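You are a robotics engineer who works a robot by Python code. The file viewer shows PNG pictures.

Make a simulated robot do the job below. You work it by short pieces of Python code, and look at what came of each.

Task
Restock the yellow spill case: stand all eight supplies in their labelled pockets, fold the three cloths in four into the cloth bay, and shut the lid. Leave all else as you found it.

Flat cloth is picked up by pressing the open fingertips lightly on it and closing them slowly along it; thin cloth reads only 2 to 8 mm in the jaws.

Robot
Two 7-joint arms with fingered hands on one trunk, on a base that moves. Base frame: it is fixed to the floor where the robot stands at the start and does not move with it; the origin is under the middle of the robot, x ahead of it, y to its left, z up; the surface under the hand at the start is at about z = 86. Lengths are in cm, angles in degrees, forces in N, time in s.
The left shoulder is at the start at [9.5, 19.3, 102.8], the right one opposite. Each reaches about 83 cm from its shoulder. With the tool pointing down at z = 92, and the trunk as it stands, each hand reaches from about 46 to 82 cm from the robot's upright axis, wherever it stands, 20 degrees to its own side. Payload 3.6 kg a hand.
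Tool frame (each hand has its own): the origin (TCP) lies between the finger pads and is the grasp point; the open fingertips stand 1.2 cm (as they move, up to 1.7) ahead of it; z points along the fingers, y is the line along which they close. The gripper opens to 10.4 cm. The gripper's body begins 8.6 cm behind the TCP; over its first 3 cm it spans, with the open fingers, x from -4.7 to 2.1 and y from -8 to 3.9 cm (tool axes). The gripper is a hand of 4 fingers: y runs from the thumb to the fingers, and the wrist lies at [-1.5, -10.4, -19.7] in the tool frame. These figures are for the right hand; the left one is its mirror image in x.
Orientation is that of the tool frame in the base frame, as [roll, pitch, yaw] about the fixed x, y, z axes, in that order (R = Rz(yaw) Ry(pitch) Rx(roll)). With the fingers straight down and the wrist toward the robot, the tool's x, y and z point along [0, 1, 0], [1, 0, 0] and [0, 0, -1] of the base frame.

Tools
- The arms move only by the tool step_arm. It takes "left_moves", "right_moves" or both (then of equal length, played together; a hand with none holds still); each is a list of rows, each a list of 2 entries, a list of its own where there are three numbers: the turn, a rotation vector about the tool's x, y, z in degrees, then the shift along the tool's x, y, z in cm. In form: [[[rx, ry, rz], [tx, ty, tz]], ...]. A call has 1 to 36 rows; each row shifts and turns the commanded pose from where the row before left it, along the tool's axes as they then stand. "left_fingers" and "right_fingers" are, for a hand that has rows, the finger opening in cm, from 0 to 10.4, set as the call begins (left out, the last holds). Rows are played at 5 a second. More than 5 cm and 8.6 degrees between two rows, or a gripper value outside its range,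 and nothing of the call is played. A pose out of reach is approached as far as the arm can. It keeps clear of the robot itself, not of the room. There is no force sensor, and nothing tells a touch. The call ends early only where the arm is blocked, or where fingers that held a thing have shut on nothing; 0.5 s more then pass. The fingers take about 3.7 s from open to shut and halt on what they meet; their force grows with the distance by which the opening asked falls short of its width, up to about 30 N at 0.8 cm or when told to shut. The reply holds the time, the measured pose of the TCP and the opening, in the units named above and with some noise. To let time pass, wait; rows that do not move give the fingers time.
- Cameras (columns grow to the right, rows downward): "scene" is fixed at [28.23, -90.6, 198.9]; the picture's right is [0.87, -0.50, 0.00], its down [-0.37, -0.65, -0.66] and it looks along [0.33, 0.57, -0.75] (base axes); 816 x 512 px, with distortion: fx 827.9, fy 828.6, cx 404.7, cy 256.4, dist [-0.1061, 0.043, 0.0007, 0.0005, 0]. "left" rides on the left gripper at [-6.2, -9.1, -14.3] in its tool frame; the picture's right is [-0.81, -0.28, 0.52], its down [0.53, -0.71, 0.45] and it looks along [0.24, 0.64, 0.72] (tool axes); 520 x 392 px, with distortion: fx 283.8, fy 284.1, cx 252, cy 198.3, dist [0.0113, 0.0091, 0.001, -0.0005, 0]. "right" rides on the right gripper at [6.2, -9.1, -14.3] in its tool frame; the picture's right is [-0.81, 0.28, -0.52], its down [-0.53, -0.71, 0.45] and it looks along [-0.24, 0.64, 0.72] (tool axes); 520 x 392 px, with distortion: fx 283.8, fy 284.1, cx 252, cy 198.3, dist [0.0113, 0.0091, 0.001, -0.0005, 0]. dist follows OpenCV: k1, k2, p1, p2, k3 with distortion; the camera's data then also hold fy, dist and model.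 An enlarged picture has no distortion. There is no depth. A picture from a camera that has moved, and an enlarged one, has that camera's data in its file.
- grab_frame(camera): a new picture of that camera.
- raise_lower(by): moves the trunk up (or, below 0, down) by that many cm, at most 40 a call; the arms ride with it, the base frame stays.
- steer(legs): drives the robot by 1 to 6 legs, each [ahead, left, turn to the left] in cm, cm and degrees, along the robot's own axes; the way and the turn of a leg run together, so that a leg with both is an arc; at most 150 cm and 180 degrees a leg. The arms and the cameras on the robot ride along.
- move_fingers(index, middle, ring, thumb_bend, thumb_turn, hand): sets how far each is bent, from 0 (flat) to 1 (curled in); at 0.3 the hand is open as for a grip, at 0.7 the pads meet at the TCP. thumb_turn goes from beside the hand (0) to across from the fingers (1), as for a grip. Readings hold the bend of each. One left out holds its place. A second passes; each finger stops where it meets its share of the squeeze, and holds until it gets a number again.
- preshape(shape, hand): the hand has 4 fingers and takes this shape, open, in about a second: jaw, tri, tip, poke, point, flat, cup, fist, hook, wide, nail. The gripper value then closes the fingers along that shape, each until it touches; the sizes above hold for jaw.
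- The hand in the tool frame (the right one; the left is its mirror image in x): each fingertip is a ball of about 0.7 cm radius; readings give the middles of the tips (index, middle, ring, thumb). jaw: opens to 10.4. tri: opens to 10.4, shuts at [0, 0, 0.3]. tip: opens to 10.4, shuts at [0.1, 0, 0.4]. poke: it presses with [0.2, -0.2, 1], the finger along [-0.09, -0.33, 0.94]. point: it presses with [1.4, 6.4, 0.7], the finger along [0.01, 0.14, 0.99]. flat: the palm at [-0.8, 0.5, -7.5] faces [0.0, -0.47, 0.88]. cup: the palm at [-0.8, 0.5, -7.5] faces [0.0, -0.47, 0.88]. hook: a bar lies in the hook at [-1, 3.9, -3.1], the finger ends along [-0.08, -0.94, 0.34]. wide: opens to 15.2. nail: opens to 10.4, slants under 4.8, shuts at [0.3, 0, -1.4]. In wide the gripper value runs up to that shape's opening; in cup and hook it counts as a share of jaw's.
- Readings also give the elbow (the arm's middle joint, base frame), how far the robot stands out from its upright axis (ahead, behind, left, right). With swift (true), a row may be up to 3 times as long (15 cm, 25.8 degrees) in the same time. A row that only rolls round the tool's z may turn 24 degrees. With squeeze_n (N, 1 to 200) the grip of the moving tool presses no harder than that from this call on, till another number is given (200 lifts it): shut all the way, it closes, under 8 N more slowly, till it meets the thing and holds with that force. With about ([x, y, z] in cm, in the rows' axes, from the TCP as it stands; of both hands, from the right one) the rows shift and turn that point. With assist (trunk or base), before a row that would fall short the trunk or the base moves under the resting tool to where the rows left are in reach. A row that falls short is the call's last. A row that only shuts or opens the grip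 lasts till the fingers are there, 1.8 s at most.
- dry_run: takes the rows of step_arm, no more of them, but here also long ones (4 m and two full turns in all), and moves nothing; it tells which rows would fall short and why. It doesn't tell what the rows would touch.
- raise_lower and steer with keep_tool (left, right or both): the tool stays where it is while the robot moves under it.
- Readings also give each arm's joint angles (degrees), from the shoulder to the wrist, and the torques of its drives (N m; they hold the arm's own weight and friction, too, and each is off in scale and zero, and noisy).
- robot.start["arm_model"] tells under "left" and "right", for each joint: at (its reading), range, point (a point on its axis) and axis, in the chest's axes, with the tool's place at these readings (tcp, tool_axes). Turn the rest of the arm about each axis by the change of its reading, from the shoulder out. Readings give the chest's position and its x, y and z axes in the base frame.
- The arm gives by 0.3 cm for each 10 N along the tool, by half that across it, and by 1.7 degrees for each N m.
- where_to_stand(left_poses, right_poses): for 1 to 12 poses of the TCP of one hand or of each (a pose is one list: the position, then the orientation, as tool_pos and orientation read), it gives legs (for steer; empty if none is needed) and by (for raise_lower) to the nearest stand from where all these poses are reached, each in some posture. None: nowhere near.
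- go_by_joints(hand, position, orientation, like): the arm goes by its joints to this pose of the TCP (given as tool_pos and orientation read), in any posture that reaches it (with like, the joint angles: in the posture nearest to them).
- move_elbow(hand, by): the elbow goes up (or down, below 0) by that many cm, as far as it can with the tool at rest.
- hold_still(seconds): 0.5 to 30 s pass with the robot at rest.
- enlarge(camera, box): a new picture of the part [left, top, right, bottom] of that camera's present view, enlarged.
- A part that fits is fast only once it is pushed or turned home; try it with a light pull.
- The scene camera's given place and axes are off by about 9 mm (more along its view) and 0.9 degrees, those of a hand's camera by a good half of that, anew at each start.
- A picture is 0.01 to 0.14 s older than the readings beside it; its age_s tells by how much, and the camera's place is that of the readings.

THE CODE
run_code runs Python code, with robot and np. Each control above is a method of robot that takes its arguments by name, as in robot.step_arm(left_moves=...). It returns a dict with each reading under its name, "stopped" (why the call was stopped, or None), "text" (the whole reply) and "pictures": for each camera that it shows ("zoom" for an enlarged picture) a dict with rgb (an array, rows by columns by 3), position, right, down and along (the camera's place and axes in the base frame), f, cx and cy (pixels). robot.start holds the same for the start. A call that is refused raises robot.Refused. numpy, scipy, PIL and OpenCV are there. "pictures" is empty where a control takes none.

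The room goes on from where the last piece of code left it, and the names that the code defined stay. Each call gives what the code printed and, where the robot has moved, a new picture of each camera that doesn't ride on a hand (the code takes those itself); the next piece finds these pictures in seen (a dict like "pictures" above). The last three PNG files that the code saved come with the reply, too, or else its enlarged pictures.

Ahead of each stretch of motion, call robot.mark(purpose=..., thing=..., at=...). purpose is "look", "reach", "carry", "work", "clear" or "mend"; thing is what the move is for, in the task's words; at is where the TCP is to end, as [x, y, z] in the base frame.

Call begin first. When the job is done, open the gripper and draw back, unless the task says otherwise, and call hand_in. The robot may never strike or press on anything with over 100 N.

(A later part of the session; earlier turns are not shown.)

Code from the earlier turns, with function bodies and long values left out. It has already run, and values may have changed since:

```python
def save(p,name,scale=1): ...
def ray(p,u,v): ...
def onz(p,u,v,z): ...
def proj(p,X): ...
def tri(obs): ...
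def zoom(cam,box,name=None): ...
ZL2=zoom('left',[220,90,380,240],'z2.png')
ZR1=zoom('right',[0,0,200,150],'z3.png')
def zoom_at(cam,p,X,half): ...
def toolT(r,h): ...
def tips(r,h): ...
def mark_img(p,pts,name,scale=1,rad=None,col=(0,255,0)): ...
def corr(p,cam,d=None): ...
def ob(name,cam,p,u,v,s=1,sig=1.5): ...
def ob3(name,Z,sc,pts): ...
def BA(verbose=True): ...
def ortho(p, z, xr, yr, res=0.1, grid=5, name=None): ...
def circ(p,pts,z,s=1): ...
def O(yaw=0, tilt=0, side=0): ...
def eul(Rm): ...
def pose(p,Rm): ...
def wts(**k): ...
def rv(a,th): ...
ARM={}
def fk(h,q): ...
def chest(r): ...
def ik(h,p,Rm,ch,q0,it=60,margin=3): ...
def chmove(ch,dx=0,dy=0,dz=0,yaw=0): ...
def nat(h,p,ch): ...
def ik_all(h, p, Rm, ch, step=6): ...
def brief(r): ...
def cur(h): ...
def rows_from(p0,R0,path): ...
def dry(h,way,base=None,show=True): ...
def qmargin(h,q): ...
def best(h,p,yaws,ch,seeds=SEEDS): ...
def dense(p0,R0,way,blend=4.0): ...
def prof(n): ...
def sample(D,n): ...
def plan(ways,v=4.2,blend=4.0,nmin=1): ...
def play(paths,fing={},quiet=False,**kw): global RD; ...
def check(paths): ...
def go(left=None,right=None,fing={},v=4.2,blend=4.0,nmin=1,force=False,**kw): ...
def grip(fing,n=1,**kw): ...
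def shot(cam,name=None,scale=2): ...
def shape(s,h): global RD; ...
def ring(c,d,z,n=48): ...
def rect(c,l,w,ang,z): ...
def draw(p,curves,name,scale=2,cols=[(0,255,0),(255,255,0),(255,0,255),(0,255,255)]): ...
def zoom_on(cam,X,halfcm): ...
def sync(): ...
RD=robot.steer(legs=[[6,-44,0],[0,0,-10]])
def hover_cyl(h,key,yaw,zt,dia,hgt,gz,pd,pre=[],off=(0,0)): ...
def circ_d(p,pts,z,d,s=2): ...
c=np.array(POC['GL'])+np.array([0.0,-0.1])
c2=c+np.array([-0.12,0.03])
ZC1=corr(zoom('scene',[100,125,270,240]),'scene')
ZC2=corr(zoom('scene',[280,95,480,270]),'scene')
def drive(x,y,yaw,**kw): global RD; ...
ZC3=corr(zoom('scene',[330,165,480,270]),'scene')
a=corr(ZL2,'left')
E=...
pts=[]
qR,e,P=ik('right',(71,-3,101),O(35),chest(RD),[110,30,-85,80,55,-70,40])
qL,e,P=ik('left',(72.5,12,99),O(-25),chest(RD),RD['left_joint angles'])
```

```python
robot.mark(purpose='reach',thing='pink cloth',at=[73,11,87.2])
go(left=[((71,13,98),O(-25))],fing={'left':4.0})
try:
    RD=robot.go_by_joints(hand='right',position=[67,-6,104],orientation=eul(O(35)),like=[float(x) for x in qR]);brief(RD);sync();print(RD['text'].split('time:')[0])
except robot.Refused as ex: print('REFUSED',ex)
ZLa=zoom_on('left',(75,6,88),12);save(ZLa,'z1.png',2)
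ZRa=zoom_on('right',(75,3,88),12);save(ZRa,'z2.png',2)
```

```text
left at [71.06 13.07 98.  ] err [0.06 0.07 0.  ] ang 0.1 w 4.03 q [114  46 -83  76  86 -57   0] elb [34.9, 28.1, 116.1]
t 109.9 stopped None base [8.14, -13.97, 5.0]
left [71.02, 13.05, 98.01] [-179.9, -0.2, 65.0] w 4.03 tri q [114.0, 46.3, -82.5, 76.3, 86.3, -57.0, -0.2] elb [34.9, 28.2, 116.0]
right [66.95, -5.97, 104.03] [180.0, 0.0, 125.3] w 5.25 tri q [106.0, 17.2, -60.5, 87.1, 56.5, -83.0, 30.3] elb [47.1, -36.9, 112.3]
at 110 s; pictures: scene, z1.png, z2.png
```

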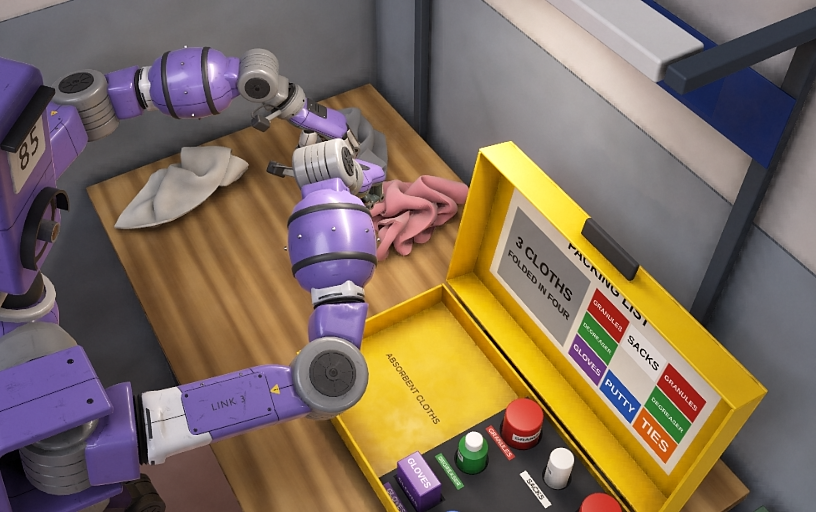

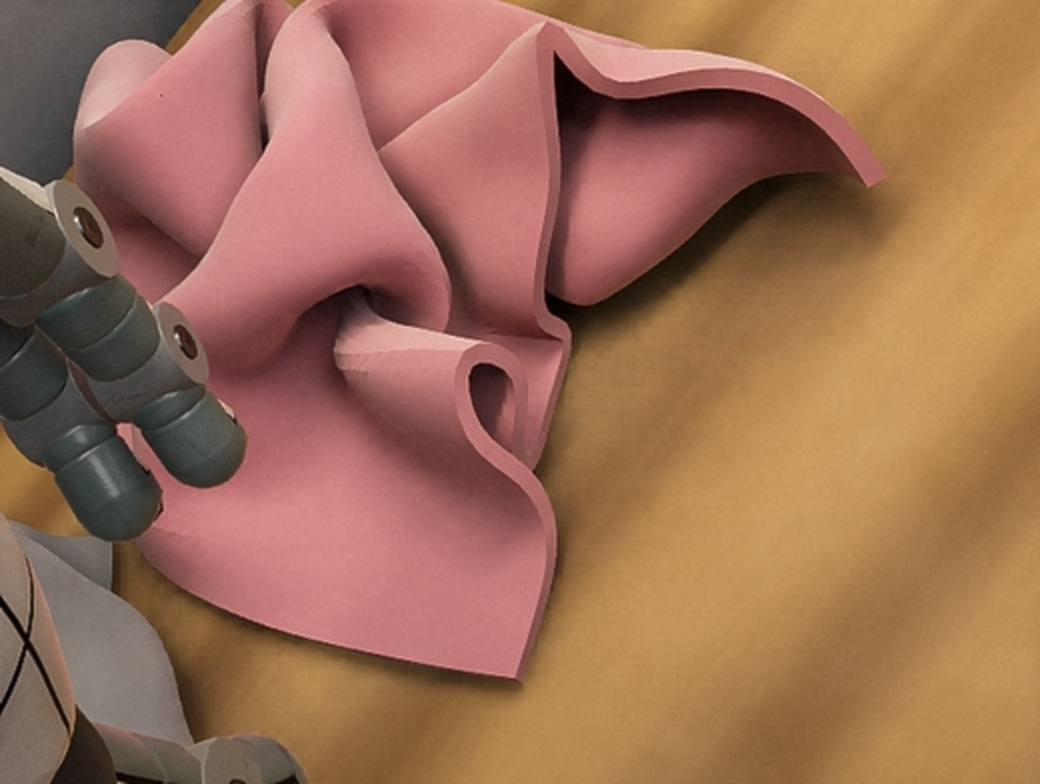

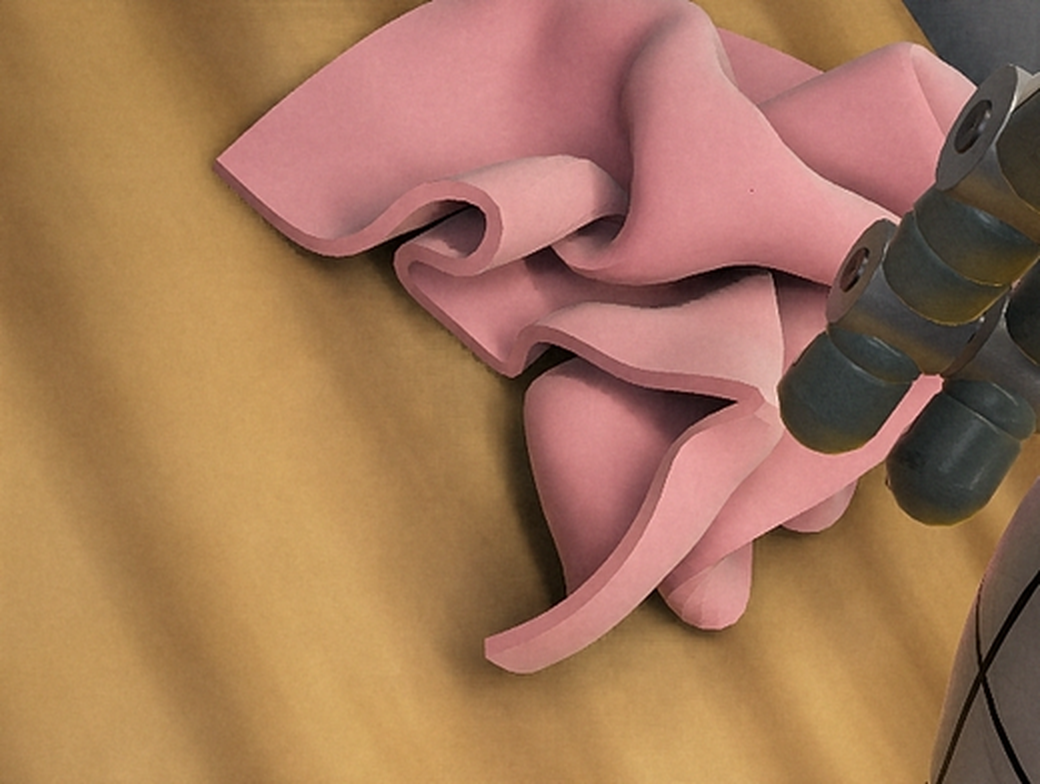

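```python
def epi_match(p1,u1,v1,p2,poly,s=2):
    # best point on polyline in picture 2 for a pixel of picture 1
    poly=np.array(poly,float);best=[]
    for i in range(len(poly)-1):
        for t in np.linspace(0,1,25):
            q=poly[i]*(1-t)+poly[i+1]*t
            X,e=tri([(p1,(u1+.5)/s-.5,(v1+.5)/s-.5),(p2,(q[0]+.5)/s-.5,(q[1]+.5)/s-.5)]);best.append((e[0],X,q))
    return min(best,key=lambda b:b[0])
def t2(p1,a,p2,b,s=2):
    X,e=tri([(p1,(a[0]+.5)/s-.5,(a[1]+.5)/s-.5),(p2,(b[0]+.5)/s-.5,(b[1]+.5)/s-.5)]);return X,round(e[0],2)
for l_,r_ in[((520,680),(218,163)),((548,520),(335,248)),((485,352),(445,190)),((521,400),(490,240)),((530,465),(402,268)),((565,340),(512,370)),((541,300),(540,333)),((548,35),(755,398)),((620,88),(675,455)),((878,180),(487,648))]:
    print(t2(ZLa,l_,ZRa,r_))
for l_ in[(700,80),(780,88),(830,125)]: print(epi_match(ZLa,*l_,ZRa,[(675,455),(645,515),(610,570),(560,610),(487,648)]))
print('side edge of A',onz(ZLa,300/2,632/2,86.5),onz(ZLa,150/2,555/2,86.5))
print('B lower edge',onz(ZC3,590/2,930/2,86.3),onz(ZC3,655/2,865/2,86.3),onz(ZLa,770/2,178/2,86.3))
```

```text
(array([71.74, 11.18, 86.38]), 0.08)
(array([73.05,  8.01, 87.12]), 0.01)
(array([73.47,  6.46, 92.06]), 0.18)
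(array([74.96,  6.27, 89.02]), 0.57)
(array([74.42,  7.17, 86.92]), 0.06)
(array([76.04,  4.04, 86.41]), 0.05)
(array([75.89,  4.  , 88.5 ]), 0.05)
(array([77.31, -0.28, 92.42]), 0.04)
(array([75.92, -0.43, 90.89]), 0.04)
(array([71.44, -2.05, 87.68]), 0.03)
(0.004037515023432956, array([74.58, -1.34, 90.67]), array([645., 515.]))
(0.006185575479379879, array([73.25, -2.07, 90.06]), array([599.58, 578.33]))
(0.012136742508775961, array([72.36, -2.18, 89.03]), array([547.83, 616.33]))
side edge of A [76.81 13.68 86.5 ] [82.21 14.96 86.5 ]
B lower edge [73.02 -2.66 86.3 ] [74.87 -1.83 86.3 ] [74.26 -1.88 86.3 ]
at 110 s; pictures: none, as the robot has not moved
```

```python
OB=O(-60,0,28);print(OB.T)
pB=np.array([73.2,-2.15,88.3])
dry('right',[(pB-7*OB[:,2],OB),(pB,OB),((70,-9,92),O(10,0,10))])
print(ik('right',pB,OB,chest(RD),RD['right_joint angles']))
```

```text
[[ 0.76  0.44  0.47]
 [ 0.5  -0.87  0.  ]
 [ 0.41  0.23 -0.88]]
right every row is in reach
(array([ 88.16, -10.29, -61.78,  55.27,   1.58, -93.72, 125.09]), np.float64(3.739827319717488e-14), array([[ 15.84, -25.92, 117.19],
       [ 16.43, -32.7 , 117.19],
       [ 24.26, -30.35, 112.63],
       [ 42.59, -22.31, 103.42],
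       [ 49.12, -15.23, 102.58],
       [ 58.81,   1.61, 105.01],
       [ 62.26,  -0.23, 101.13]]))
at 110 s; pictures: scene
```

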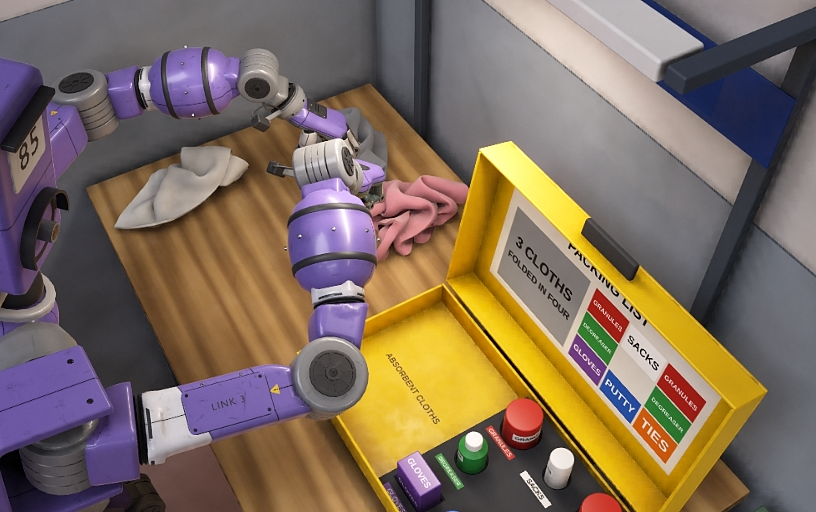

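```python
robot.mark(purpose='reach',thing='pink cloth',at=[float(x) for x in pB])
go(right=[(pB-7*OB[:,2],OB),(pB,OB)],fing={'right':3.6},v=3.6,blend=2)
save(zoom_on('right',pB,7),'z1.png',2);save(zoom_on('left',pB,9),'z2.png',2)
```

```text
right at [73.26 -2.21 88.29] err [ 0.06 -0.06 -0.01] ang 0.2 w 3.77 q [ 97  -7 -78  55  20 -92 135] elb [44.5, -23.4, 106.7]
at 114 s; pictures: scene, z1.png, z2.png
```

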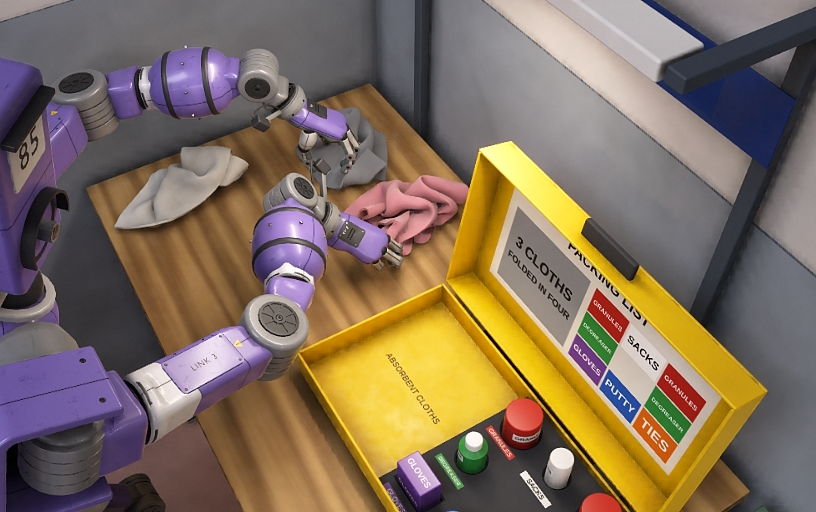

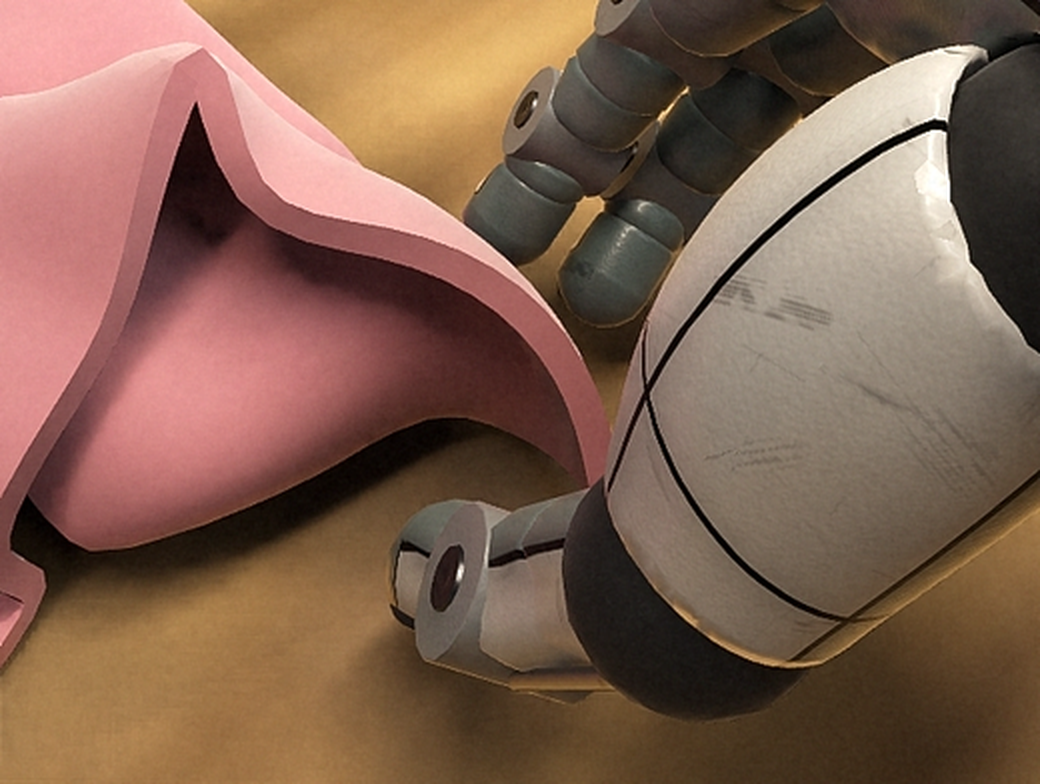

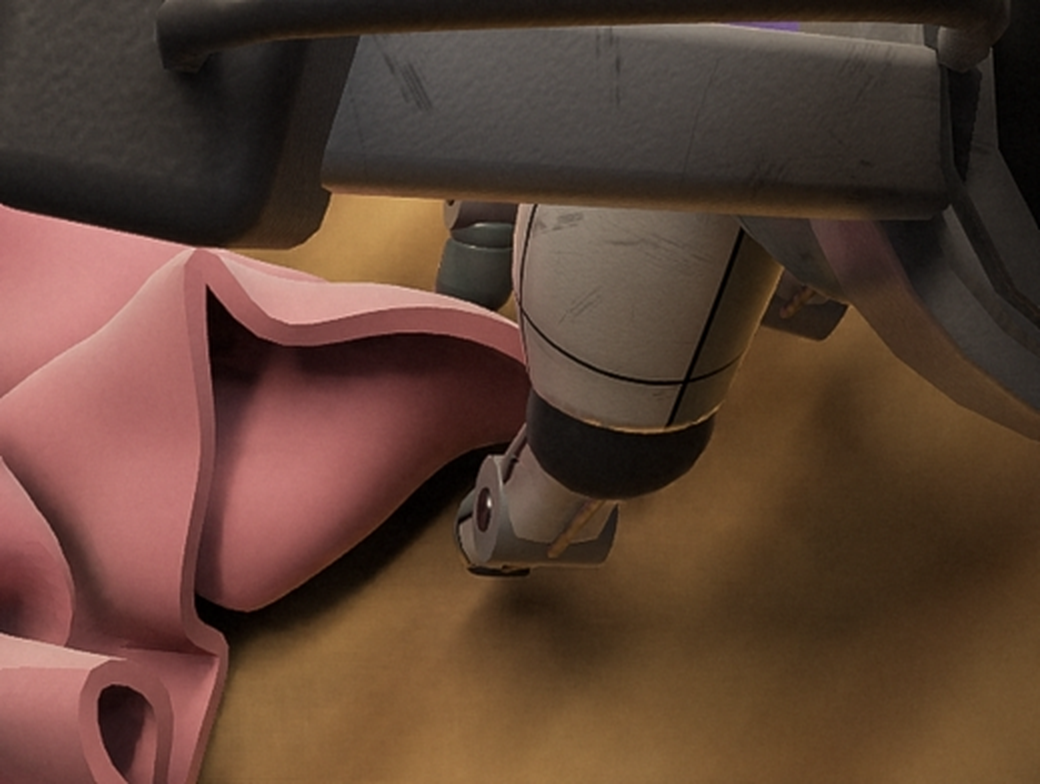

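```python
grip({'right':0},squeeze_n=25)
print(RD['right_fingertips'])
save(zoom_on('right',pB,6),'z3.png',1.5)
robot.mark(purpose='work',thing='pink cloth',at=[69,-7,95])
go(right=[(pB+[-1,-1,4],O(-40,0,22)),((69,-7,95),O(10,0,10))],v=3.5)
save(zoom_on('right',(72,-2,91),10),'z1.png',2);ZLa=zoom_on('left',(74,6,88),13);save(ZLa,'z2.png',2)
```

```text
right at [73.24 -2.21 88.3 ] err [ 0.04 -0.06  0.  ] ang 0.2 w 0.0 q [ 97  -7 -78  55  20 -92 134] elb [44.5, -23.4, 106.7]
[[0.86, 0.13, 0.42], [-0.86, 0.22, 0.4], [-2.49, -0.69, -6.09], [0.05, -1.06, 0.41]]
right at [69.03 -7.02 95.  ] err [ 0.03 -0.02  0.  ] ang 0.1 w 0.0 q [106  22 -80  88  51 -69  66] elb [46.5, -39.4, 111.9]
at 120 s; pictures: scene, z3.png, z1.png, z2.png
```

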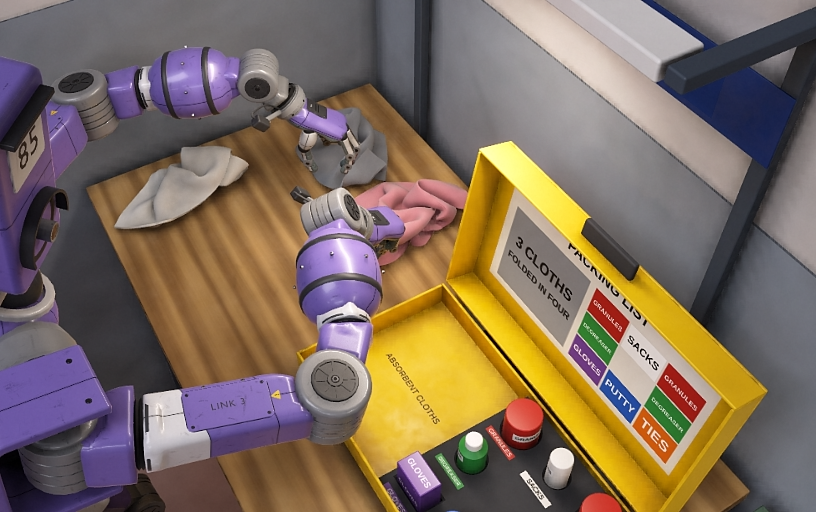

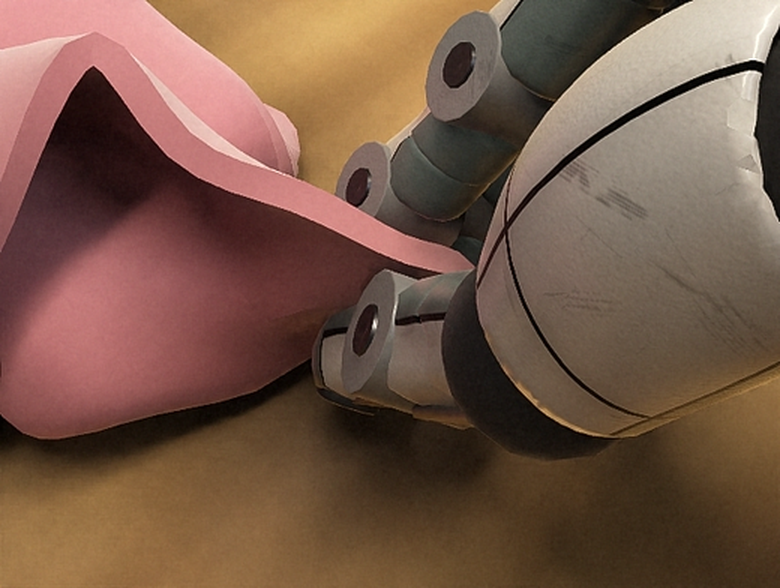

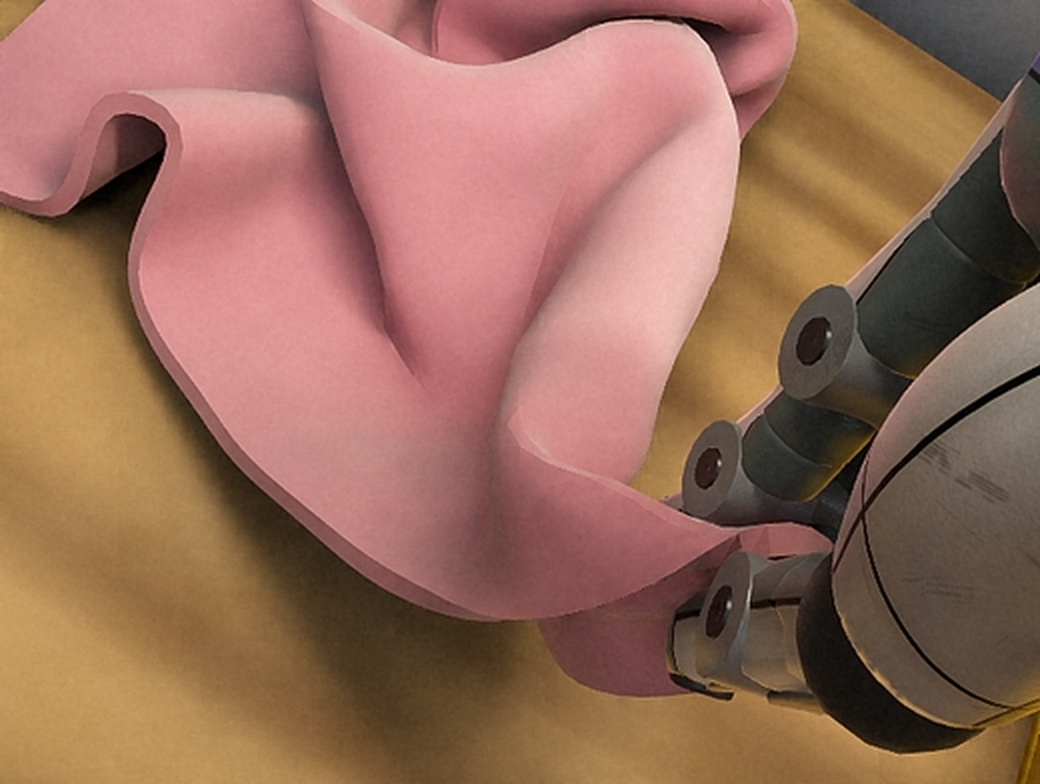

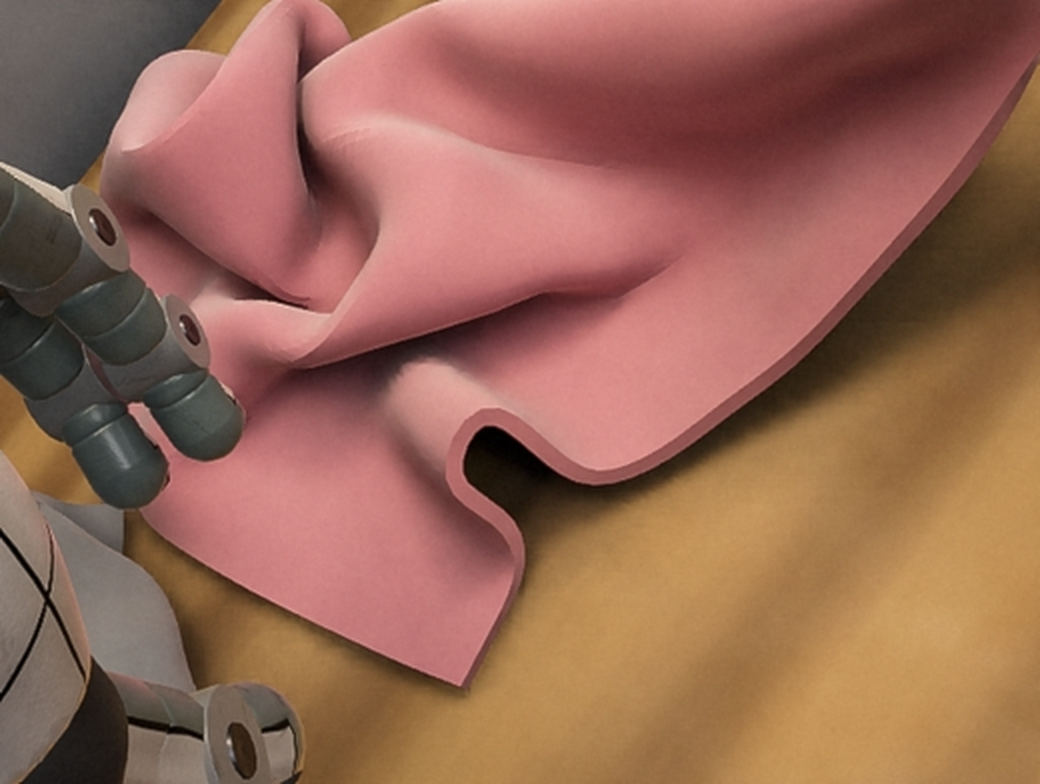

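```python
A0=onz(ZLa,464/2,685/2,86.45);s1=onz(ZLa,300/2,614/2,86.5);s2=onz(ZLa,513/2,585/2,86.6);print(A0,s1,s2)
u=(s1-A0)[:2];u/=np.linalg.norm(u);w=(s2-A0)[:2];w/=np.linalg.norm(w);dg=(u+w)/np.linalg.norm(u+w);ya=np.degrees(np.arctan2(dg[1],dg[0]));print(ya)
pA=A0[:2]+1.9*dg
robot.mark(purpose='reach',thing='pink cloth',at=[*pA,87.15])
go(left=[((*pA,92),O(ya)),((*pA,87.15),O(ya))],fing={'left':3.0},v=2.5,blend=1.5)
print(RD['left_fingertips'],RD['left_joint torques'])
save(zoom_on('left',(*pA,87),6),'z1.png',1.5)
grip({'left':0},squeeze_n=25)
print(RD['left_fingertips'],RD['left_joint torques'])
save(zoom_on('left',(*pA,87),6),'z2.png',1.5);save(zoom_on('right',(*pA,87),6),'z3.png',1.5)
```

```text
[71.32 12.54 86.45] [76.14 14.01 86.5 ] [71.79  9.93 86.6 ]
-31.39801071225601
left at [73.   11.46 87.4 ] err [ 0.06 -0.09  0.25] ang 0.5 w 2.89 q [104  39 -84  63  91 -46 -16] elb [37.0, 25.1, 111.1]
[[-0.9, 2.08, 0.38], [0.98, 2.12, 0.3], [2.45, -0.74, -5.59], [-0.02, -2.13, 0.29]] [12.87, 1.9, 4.42, 1.32, 0.05, 0.1, -0.22]
left at [73.03 11.41 87.47] err [ 0.09 -0.14  0.32] ang 0.5 w 0.0 q [104  39 -84  63  91 -46 -16] elb [37.0, 25.1, 111.1]
[[-0.95, 0.21, 0.41], [0.82, 0.58, 0.41], [2.51, -0.71, -5.96], [-0.03, -0.98, 0.39]] [12.7, 2.45, 3.57, 1.11, 0.12, -0.17, -0.29]
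at 124 s; pictures: scene, z1.png, z2.png, z3.png
```

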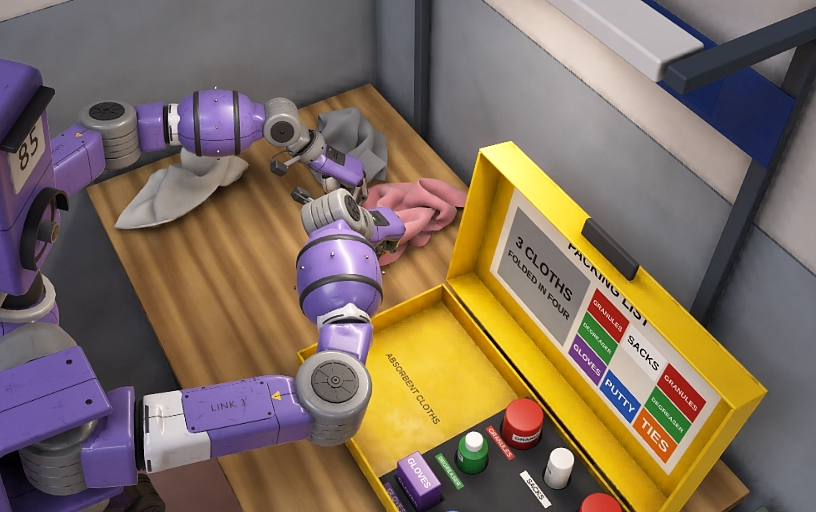

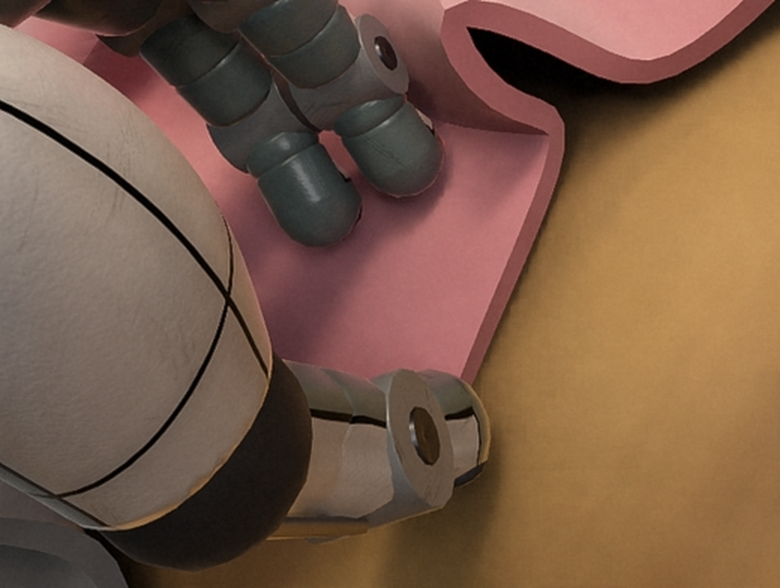

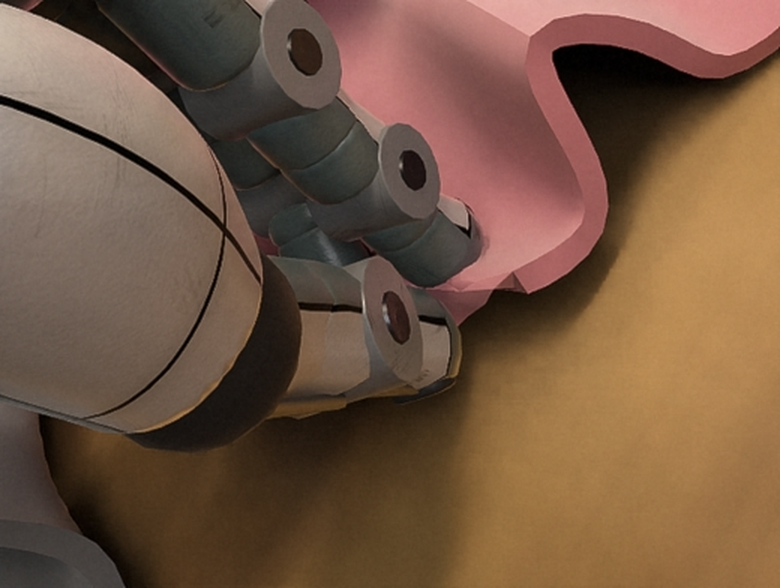

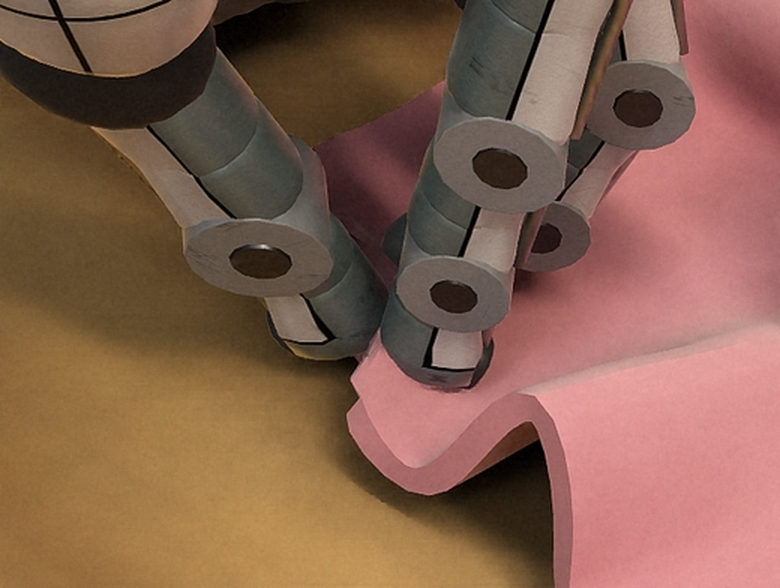

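```python
robot.mark(purpose='work',thing='pink cloth',at=[71,13,93])
go(left=[((pA[0]-1,pA[1]+1,93),O(-25))],v=1.8)
print(RD['left_fingertips'])
X=cur('left')[0]
save(zoom_on('left',X,6),'z2.png',1.5);save(zoom_on('right',X-[0,0,2],8),'z3.png',1.5)
```

```text
left at [71.93 12.51 93.02] err [-0.01 -0.04  0.02] ang 0.1 w 0.0 q [109  44 -84  73  85 -51  -2] elb [35.6, 27.3, 113.8]
[[-0.97, 0.08, 0.37], [0.82, 0.58, 0.41], [2.65, -0.39, -6.62], [-0.03, -0.98, 0.39]]
at 125 s; pictures: scene, z2.png, z3.png
```

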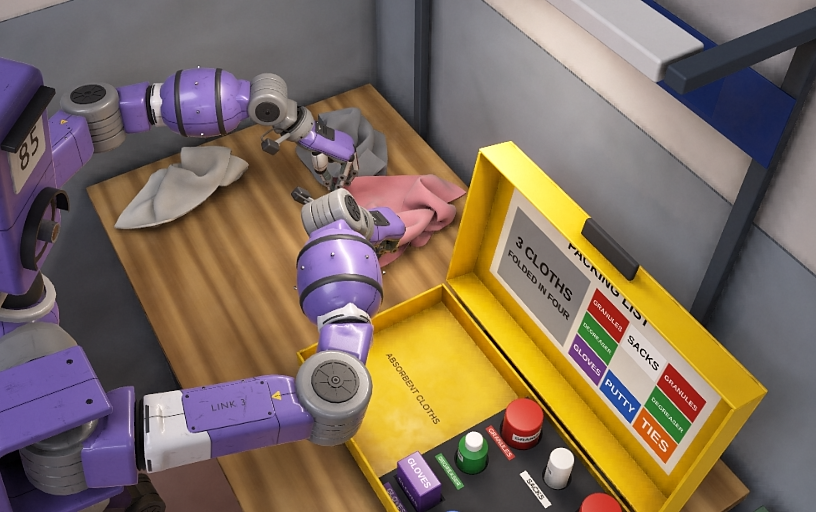

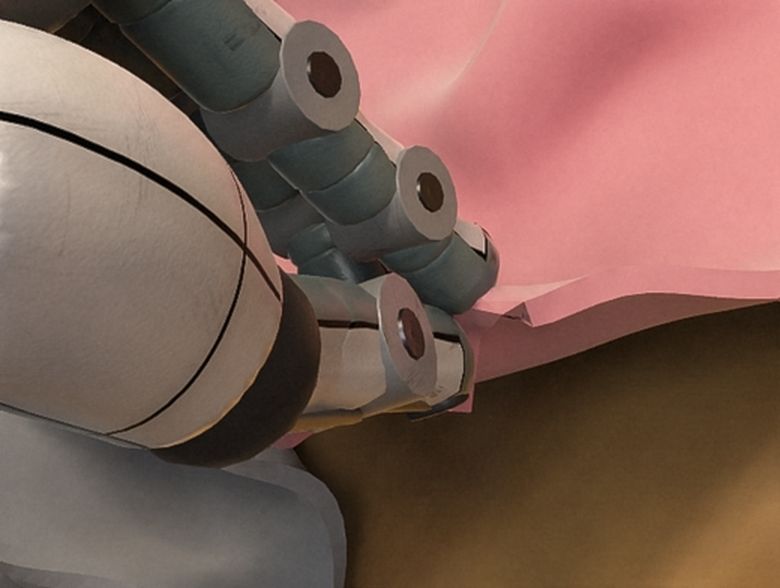

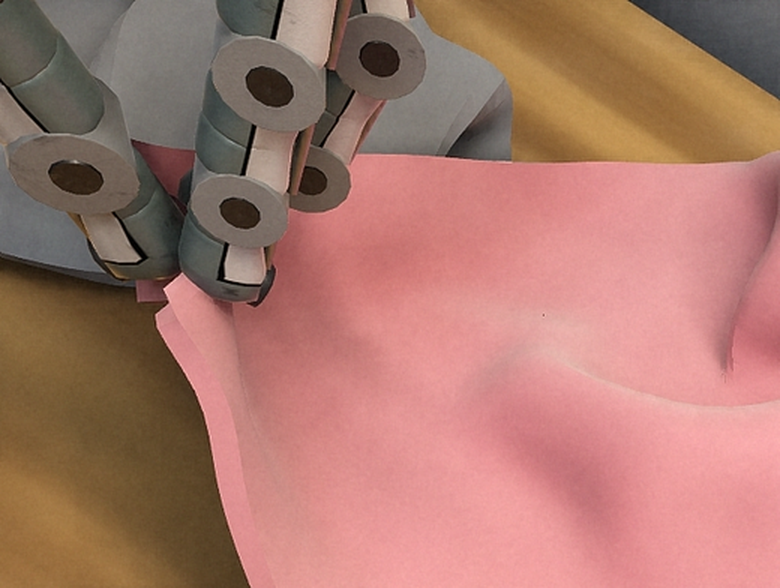

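```python
robot.mark(purpose='work',thing='pink cloth',at=[54,16,121])
go(left=[((68,15,106),O(-15)),((54,16,121),O(-10,10))],right=[((66,-8.5,107),O(10,0,5)),((54,-9.5,121),O(10,10))],v=3.6)
RD=robot.hold_still(seconds=0.6)
L7=shot('left','z1.png');R7=shot('right','z2.png');save(zoom('scene',[150,20,450,330]),'z3.png',1.5)
```

```text
left at [ 53.93  16.09 120.95] err [-0.07  0.09 -0.05] ang 0.2 w 0.0 q [140  72 -73 114  89 -80  30] elb [21.8, 35.3, 122.8]
right at [ 53.99  -9.53 120.96] err [-0.01 -0.03 -0.04] ang 0.1 w 0.0 q [ 142   25  -73  114   74 -101   81] elb [43.8, -40.8, 130.1]
at 130 s; pictures: scene, z1.png, z2.png, z3.png
```

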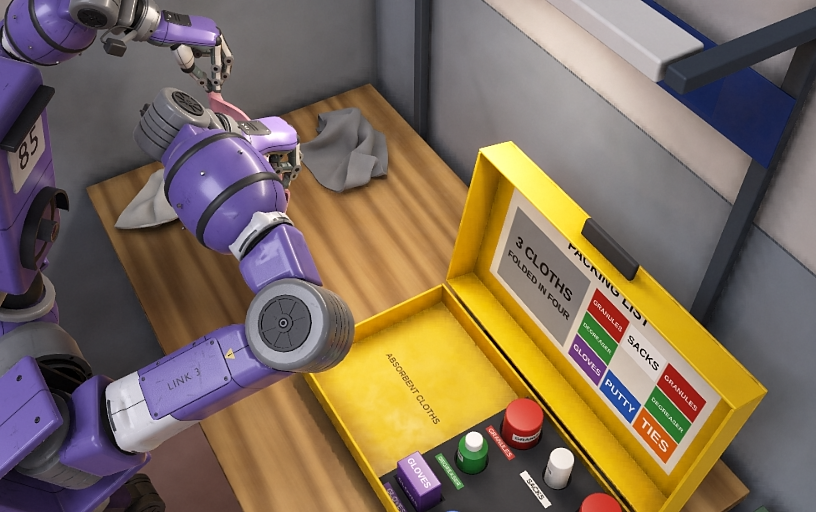

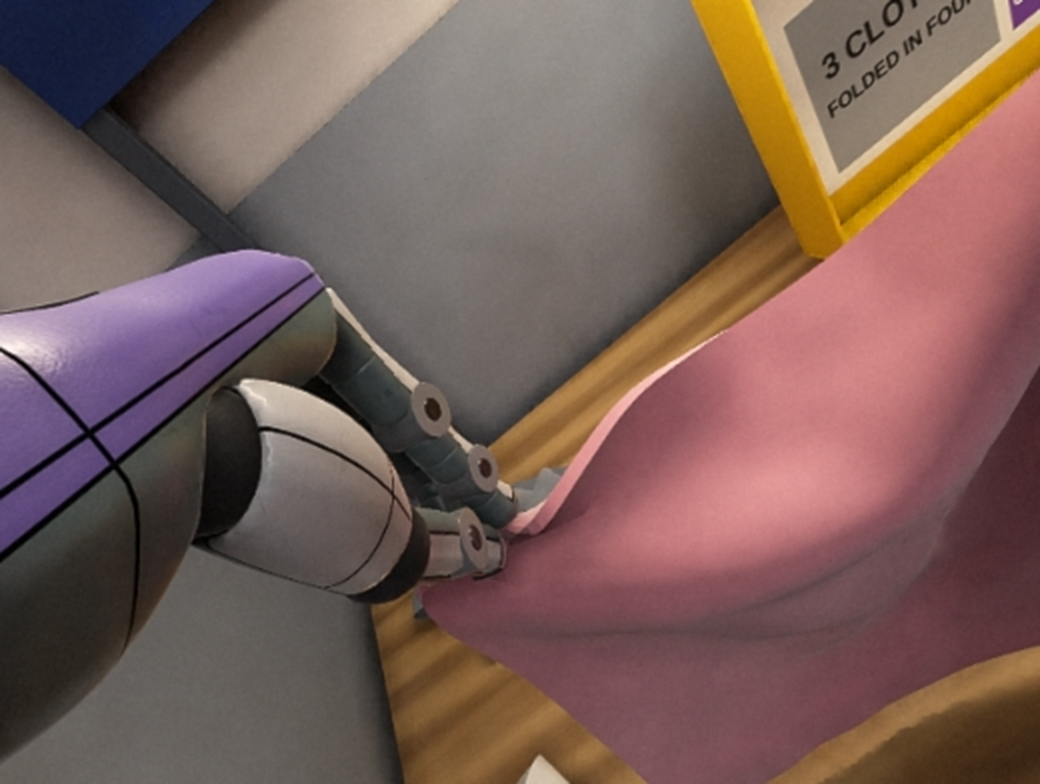

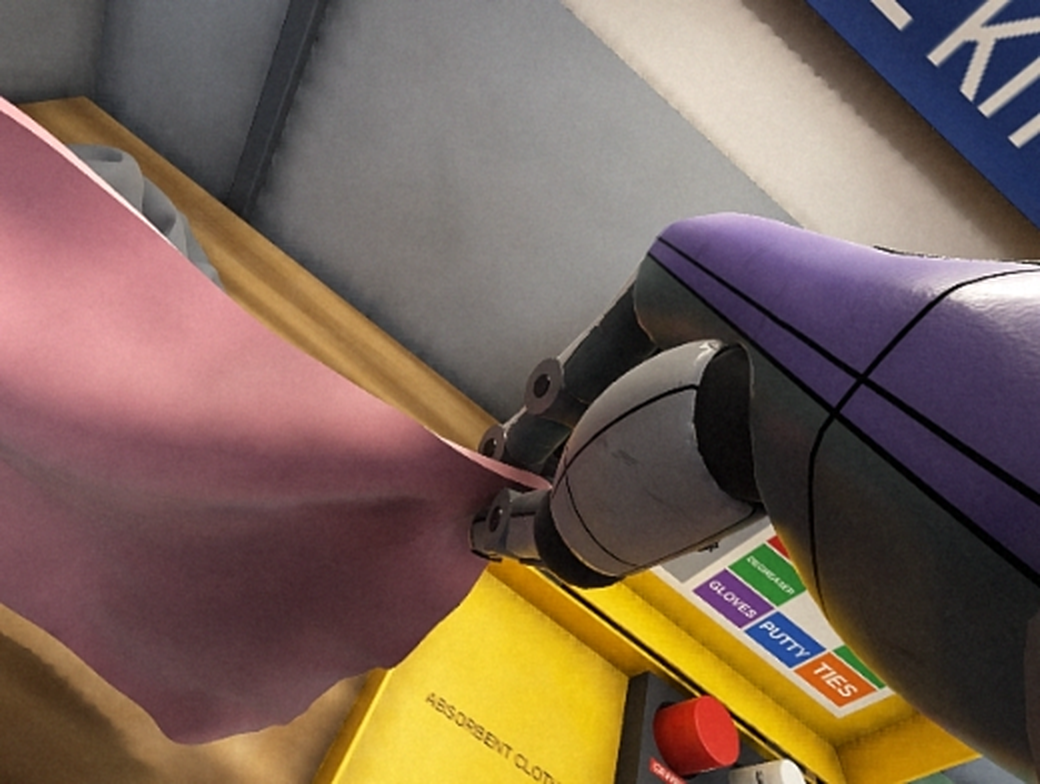

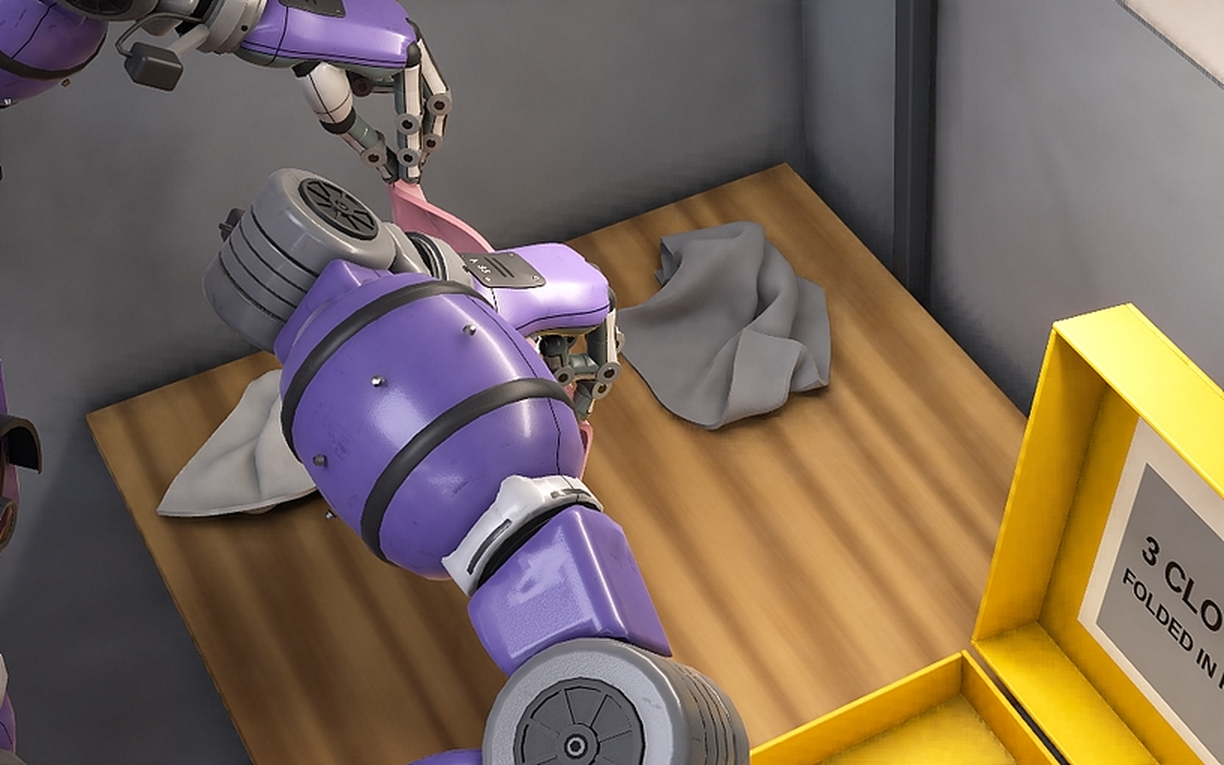

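```python
def onx(p,u,v,x):
    o,d=ray(p,u,v);return o+d*(x-o[0])/d[0]
def ony(p,u,v,y):
    o,d=ray(p,u,v);return o+d*(y-o[1])/d[1]
a=corr(L7,'left');b=corr(R7,'right');s_=corr(zoom('scene',[150,20,450,330]),'scene')
for uv in[(185,742),(290,722),(400,665),(440,625),(0,603)]: print('R',uv,[onx(b,uv[0]/2,uv[1]/2,x) for x in(51,54,57)])
for uv in[(650,783),(770,783),(1040,645),(500,660),(425,600)]: print('L',uv,[onx(a,uv[0]/2,uv[1]/2,x) for x in(51,54,57)])
poly=[(525,530),(570,490),(610,425),(660,370),(725,332),(830,255),(930,170),(1040,72)]
for uv in[(425,200),(455,220),(490,246)]:
    best_=[]
    for i in range(len(poly)-1):
        for t in np.linspace(0,1,20):
            q=np.array(poly[i])*(1-t)+np.array(poly[i+1])*t
            X,e=tri([(s_,uv[0]/1.5,uv[1]/1.5),(a,q[0]/2,q[1]/2)]);best_.append((round(e[0],2),X,q))
    print(min(best_,key=lambda b:b[0]))
for uv in[(430,428),(330,365),(220,290),(110,195),(0,98)]: print('top',[onx(b,uv[0]/2,uv[1]/2,x) for x in(55,57,59)])
```

```text
R (185, 742) [array([51.  , -7.42, 94.69]), array([54.  , -8.04, 81.65]), array([57.  , -8.65, 68.6 ])]
R (290, 722) [array([ 51.  ,  -9.93, 105.51]), array([ 54.  , -11.39,  96.14]), array([ 57.  , -12.85,  86.77])]
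R (400, 665) [array([ 51.  , -10.49, 115.04]), array([ 54.  , -12.14, 108.9 ]), array([ 57.  , -13.79, 102.77])]
R (440, 625) [array([ 51.  , -10.11, 118.32]), array([ 54.  , -11.64, 113.3 ]), array([ 57.  , -13.16, 108.27])]
R (0, 603) [array([51.  ,  3.88, 96.78]), array([54.  ,  7.11, 84.45]), array([57.  , 10.34, 72.11])]
L (650, 783) [array([ 51.  ,  19.55, 103.23]), array([54.  , 22.22, 93.77]), array([57.  , 24.9 , 84.31])]
L (770, 783) [array([51.  , 16.23, 92.81]), array([54.  , 17.85, 80.05]), array([57.  , 19.47, 67.3 ])]
L (1040, 645) [array([51.  , -1.26, 85.39]), array([54.  , -5.17, 70.28]), array([57.  , -9.07, 55.18])]
L (500, 660) [array([ 51.  ,  17.76, 118.27]), array([ 54.  ,  19.87, 113.57]), array([ 57.  ,  21.98, 108.88])]
L (425, 600) [array([ 51.  ,  17.29, 122.42]), array([ 54.  ,  19.25, 119.03]), array([ 57.  ,  21.21, 115.64])]
(0.0, array([ 54.48,  15.07, 118.16]), array([529.74, 525.79]))
(0.01, array([ 55.94,  14.16, 116.59]), array([555.79, 502.63]))
(0.0, array([ 56.37,   8.63, 118.13]), array([649.47, 381.58]))
top [array([ 55.  ,  -6.36, 120.29]), array([ 57.  ,  -6.48, 118.29]), array([ 59.  ,  -6.59, 116.29])]
top [array([ 55.  ,  -2.68, 119.7 ]), array([ 57.  ,  -2.22, 117.61]), array([ 59.  ,  -1.76, 115.52])]
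top [array([ 55.  ,   1.39, 119.27]), array([ 57.  ,   2.48, 117.12]), array([ 59.  ,   3.58, 114.96])]
top [array([ 55.  ,   5.43, 119.57]), array([ 57.  ,   7.15, 117.46]), array([ 59.  ,   8.87, 115.34])]
top [array([ 55.  ,   9.07, 119.92]), array([ 57.  ,  11.36, 117.86]), array([ 59.  ,  13.65, 115.81])]
at 133 s; pictures: 268_zoom.png
```

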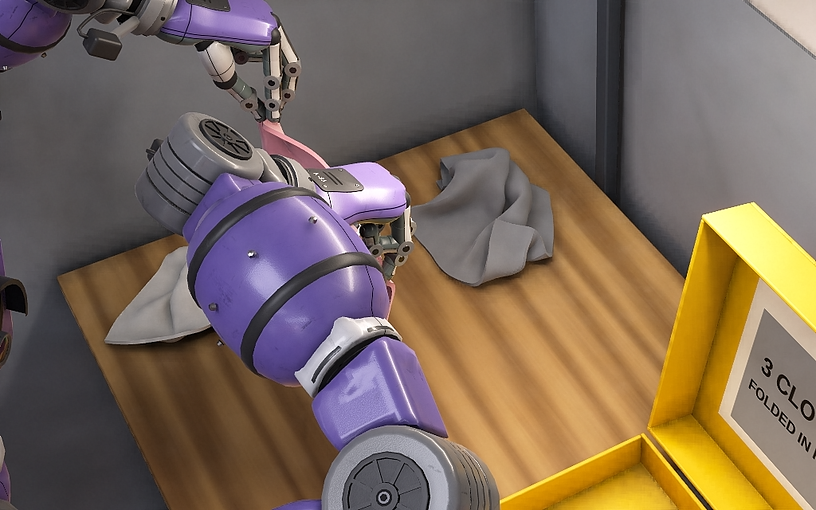

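```python
def both(pts,yl,yr,yaw=12):
    return dict(left=[((x,yl,z),O(-yaw,t)) for x,z,t in pts],right=[((x,yr,z),O(yaw,t)) for x,z,t in pts])
def pred_elbow(h,way):
    # worst case y of the elbow over the swivel circle
    ch=chest(RD);sh=ch[0]+ch[1]@ARM[h]['pt'][1];o=[]
    for p,Rm in way:
        w=np.array(p)+Rm@np.array([1.5 if h=='left' else -1.5,-10.4,-19.7]);d=np.linalg.norm(w-sh);n=(w-sh)/d
        a=(31.3**2-29**2+d*d)/(2*d);r=np.sqrt(max(0,31.3**2-a*a));o.append(sh[1]+a*n[1]+r*np.sqrt(1-n[1]**2))
    return np.round(o,1)
YL,YR=16.2,-10.6
W=both([(48,119.5,8),(49,116,5),(57,109.5,0),(66,102,0),(73,96.5,0)],YL,YR)
print(pred_elbow('left',W['left']))
robot.mark(purpose='work',thing='pink cloth',at=[73,YL,96.5])
go(**W,v=2.6,blend=3)
L8=shot('left','z1.png');R8=shot('right','z2.png');S8=corr(zoom('scene',[150,120,450,330]),'scene');save(S8,'z3.png',1.5)
```

```text
[36.4 36.4 34.9 32.  27.8]
left at [72.99 16.19 96.48] err [-0.01 -0.01 -0.02] ang 0.2 w 0.0 q [114  45 -86  72  80 -54  12] elb [35.2, 27.8, 116.1]
right at [ 72.95 -10.64  96.46] err [-0.05 -0.04 -0.04] ang 0.3 w 0.0 q [116  21 -90  78  58 -67  57] elb [47.2, -38.4, 116.6]
at 137 s; pictures: scene, z1.png, z2.png, z3.png
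```

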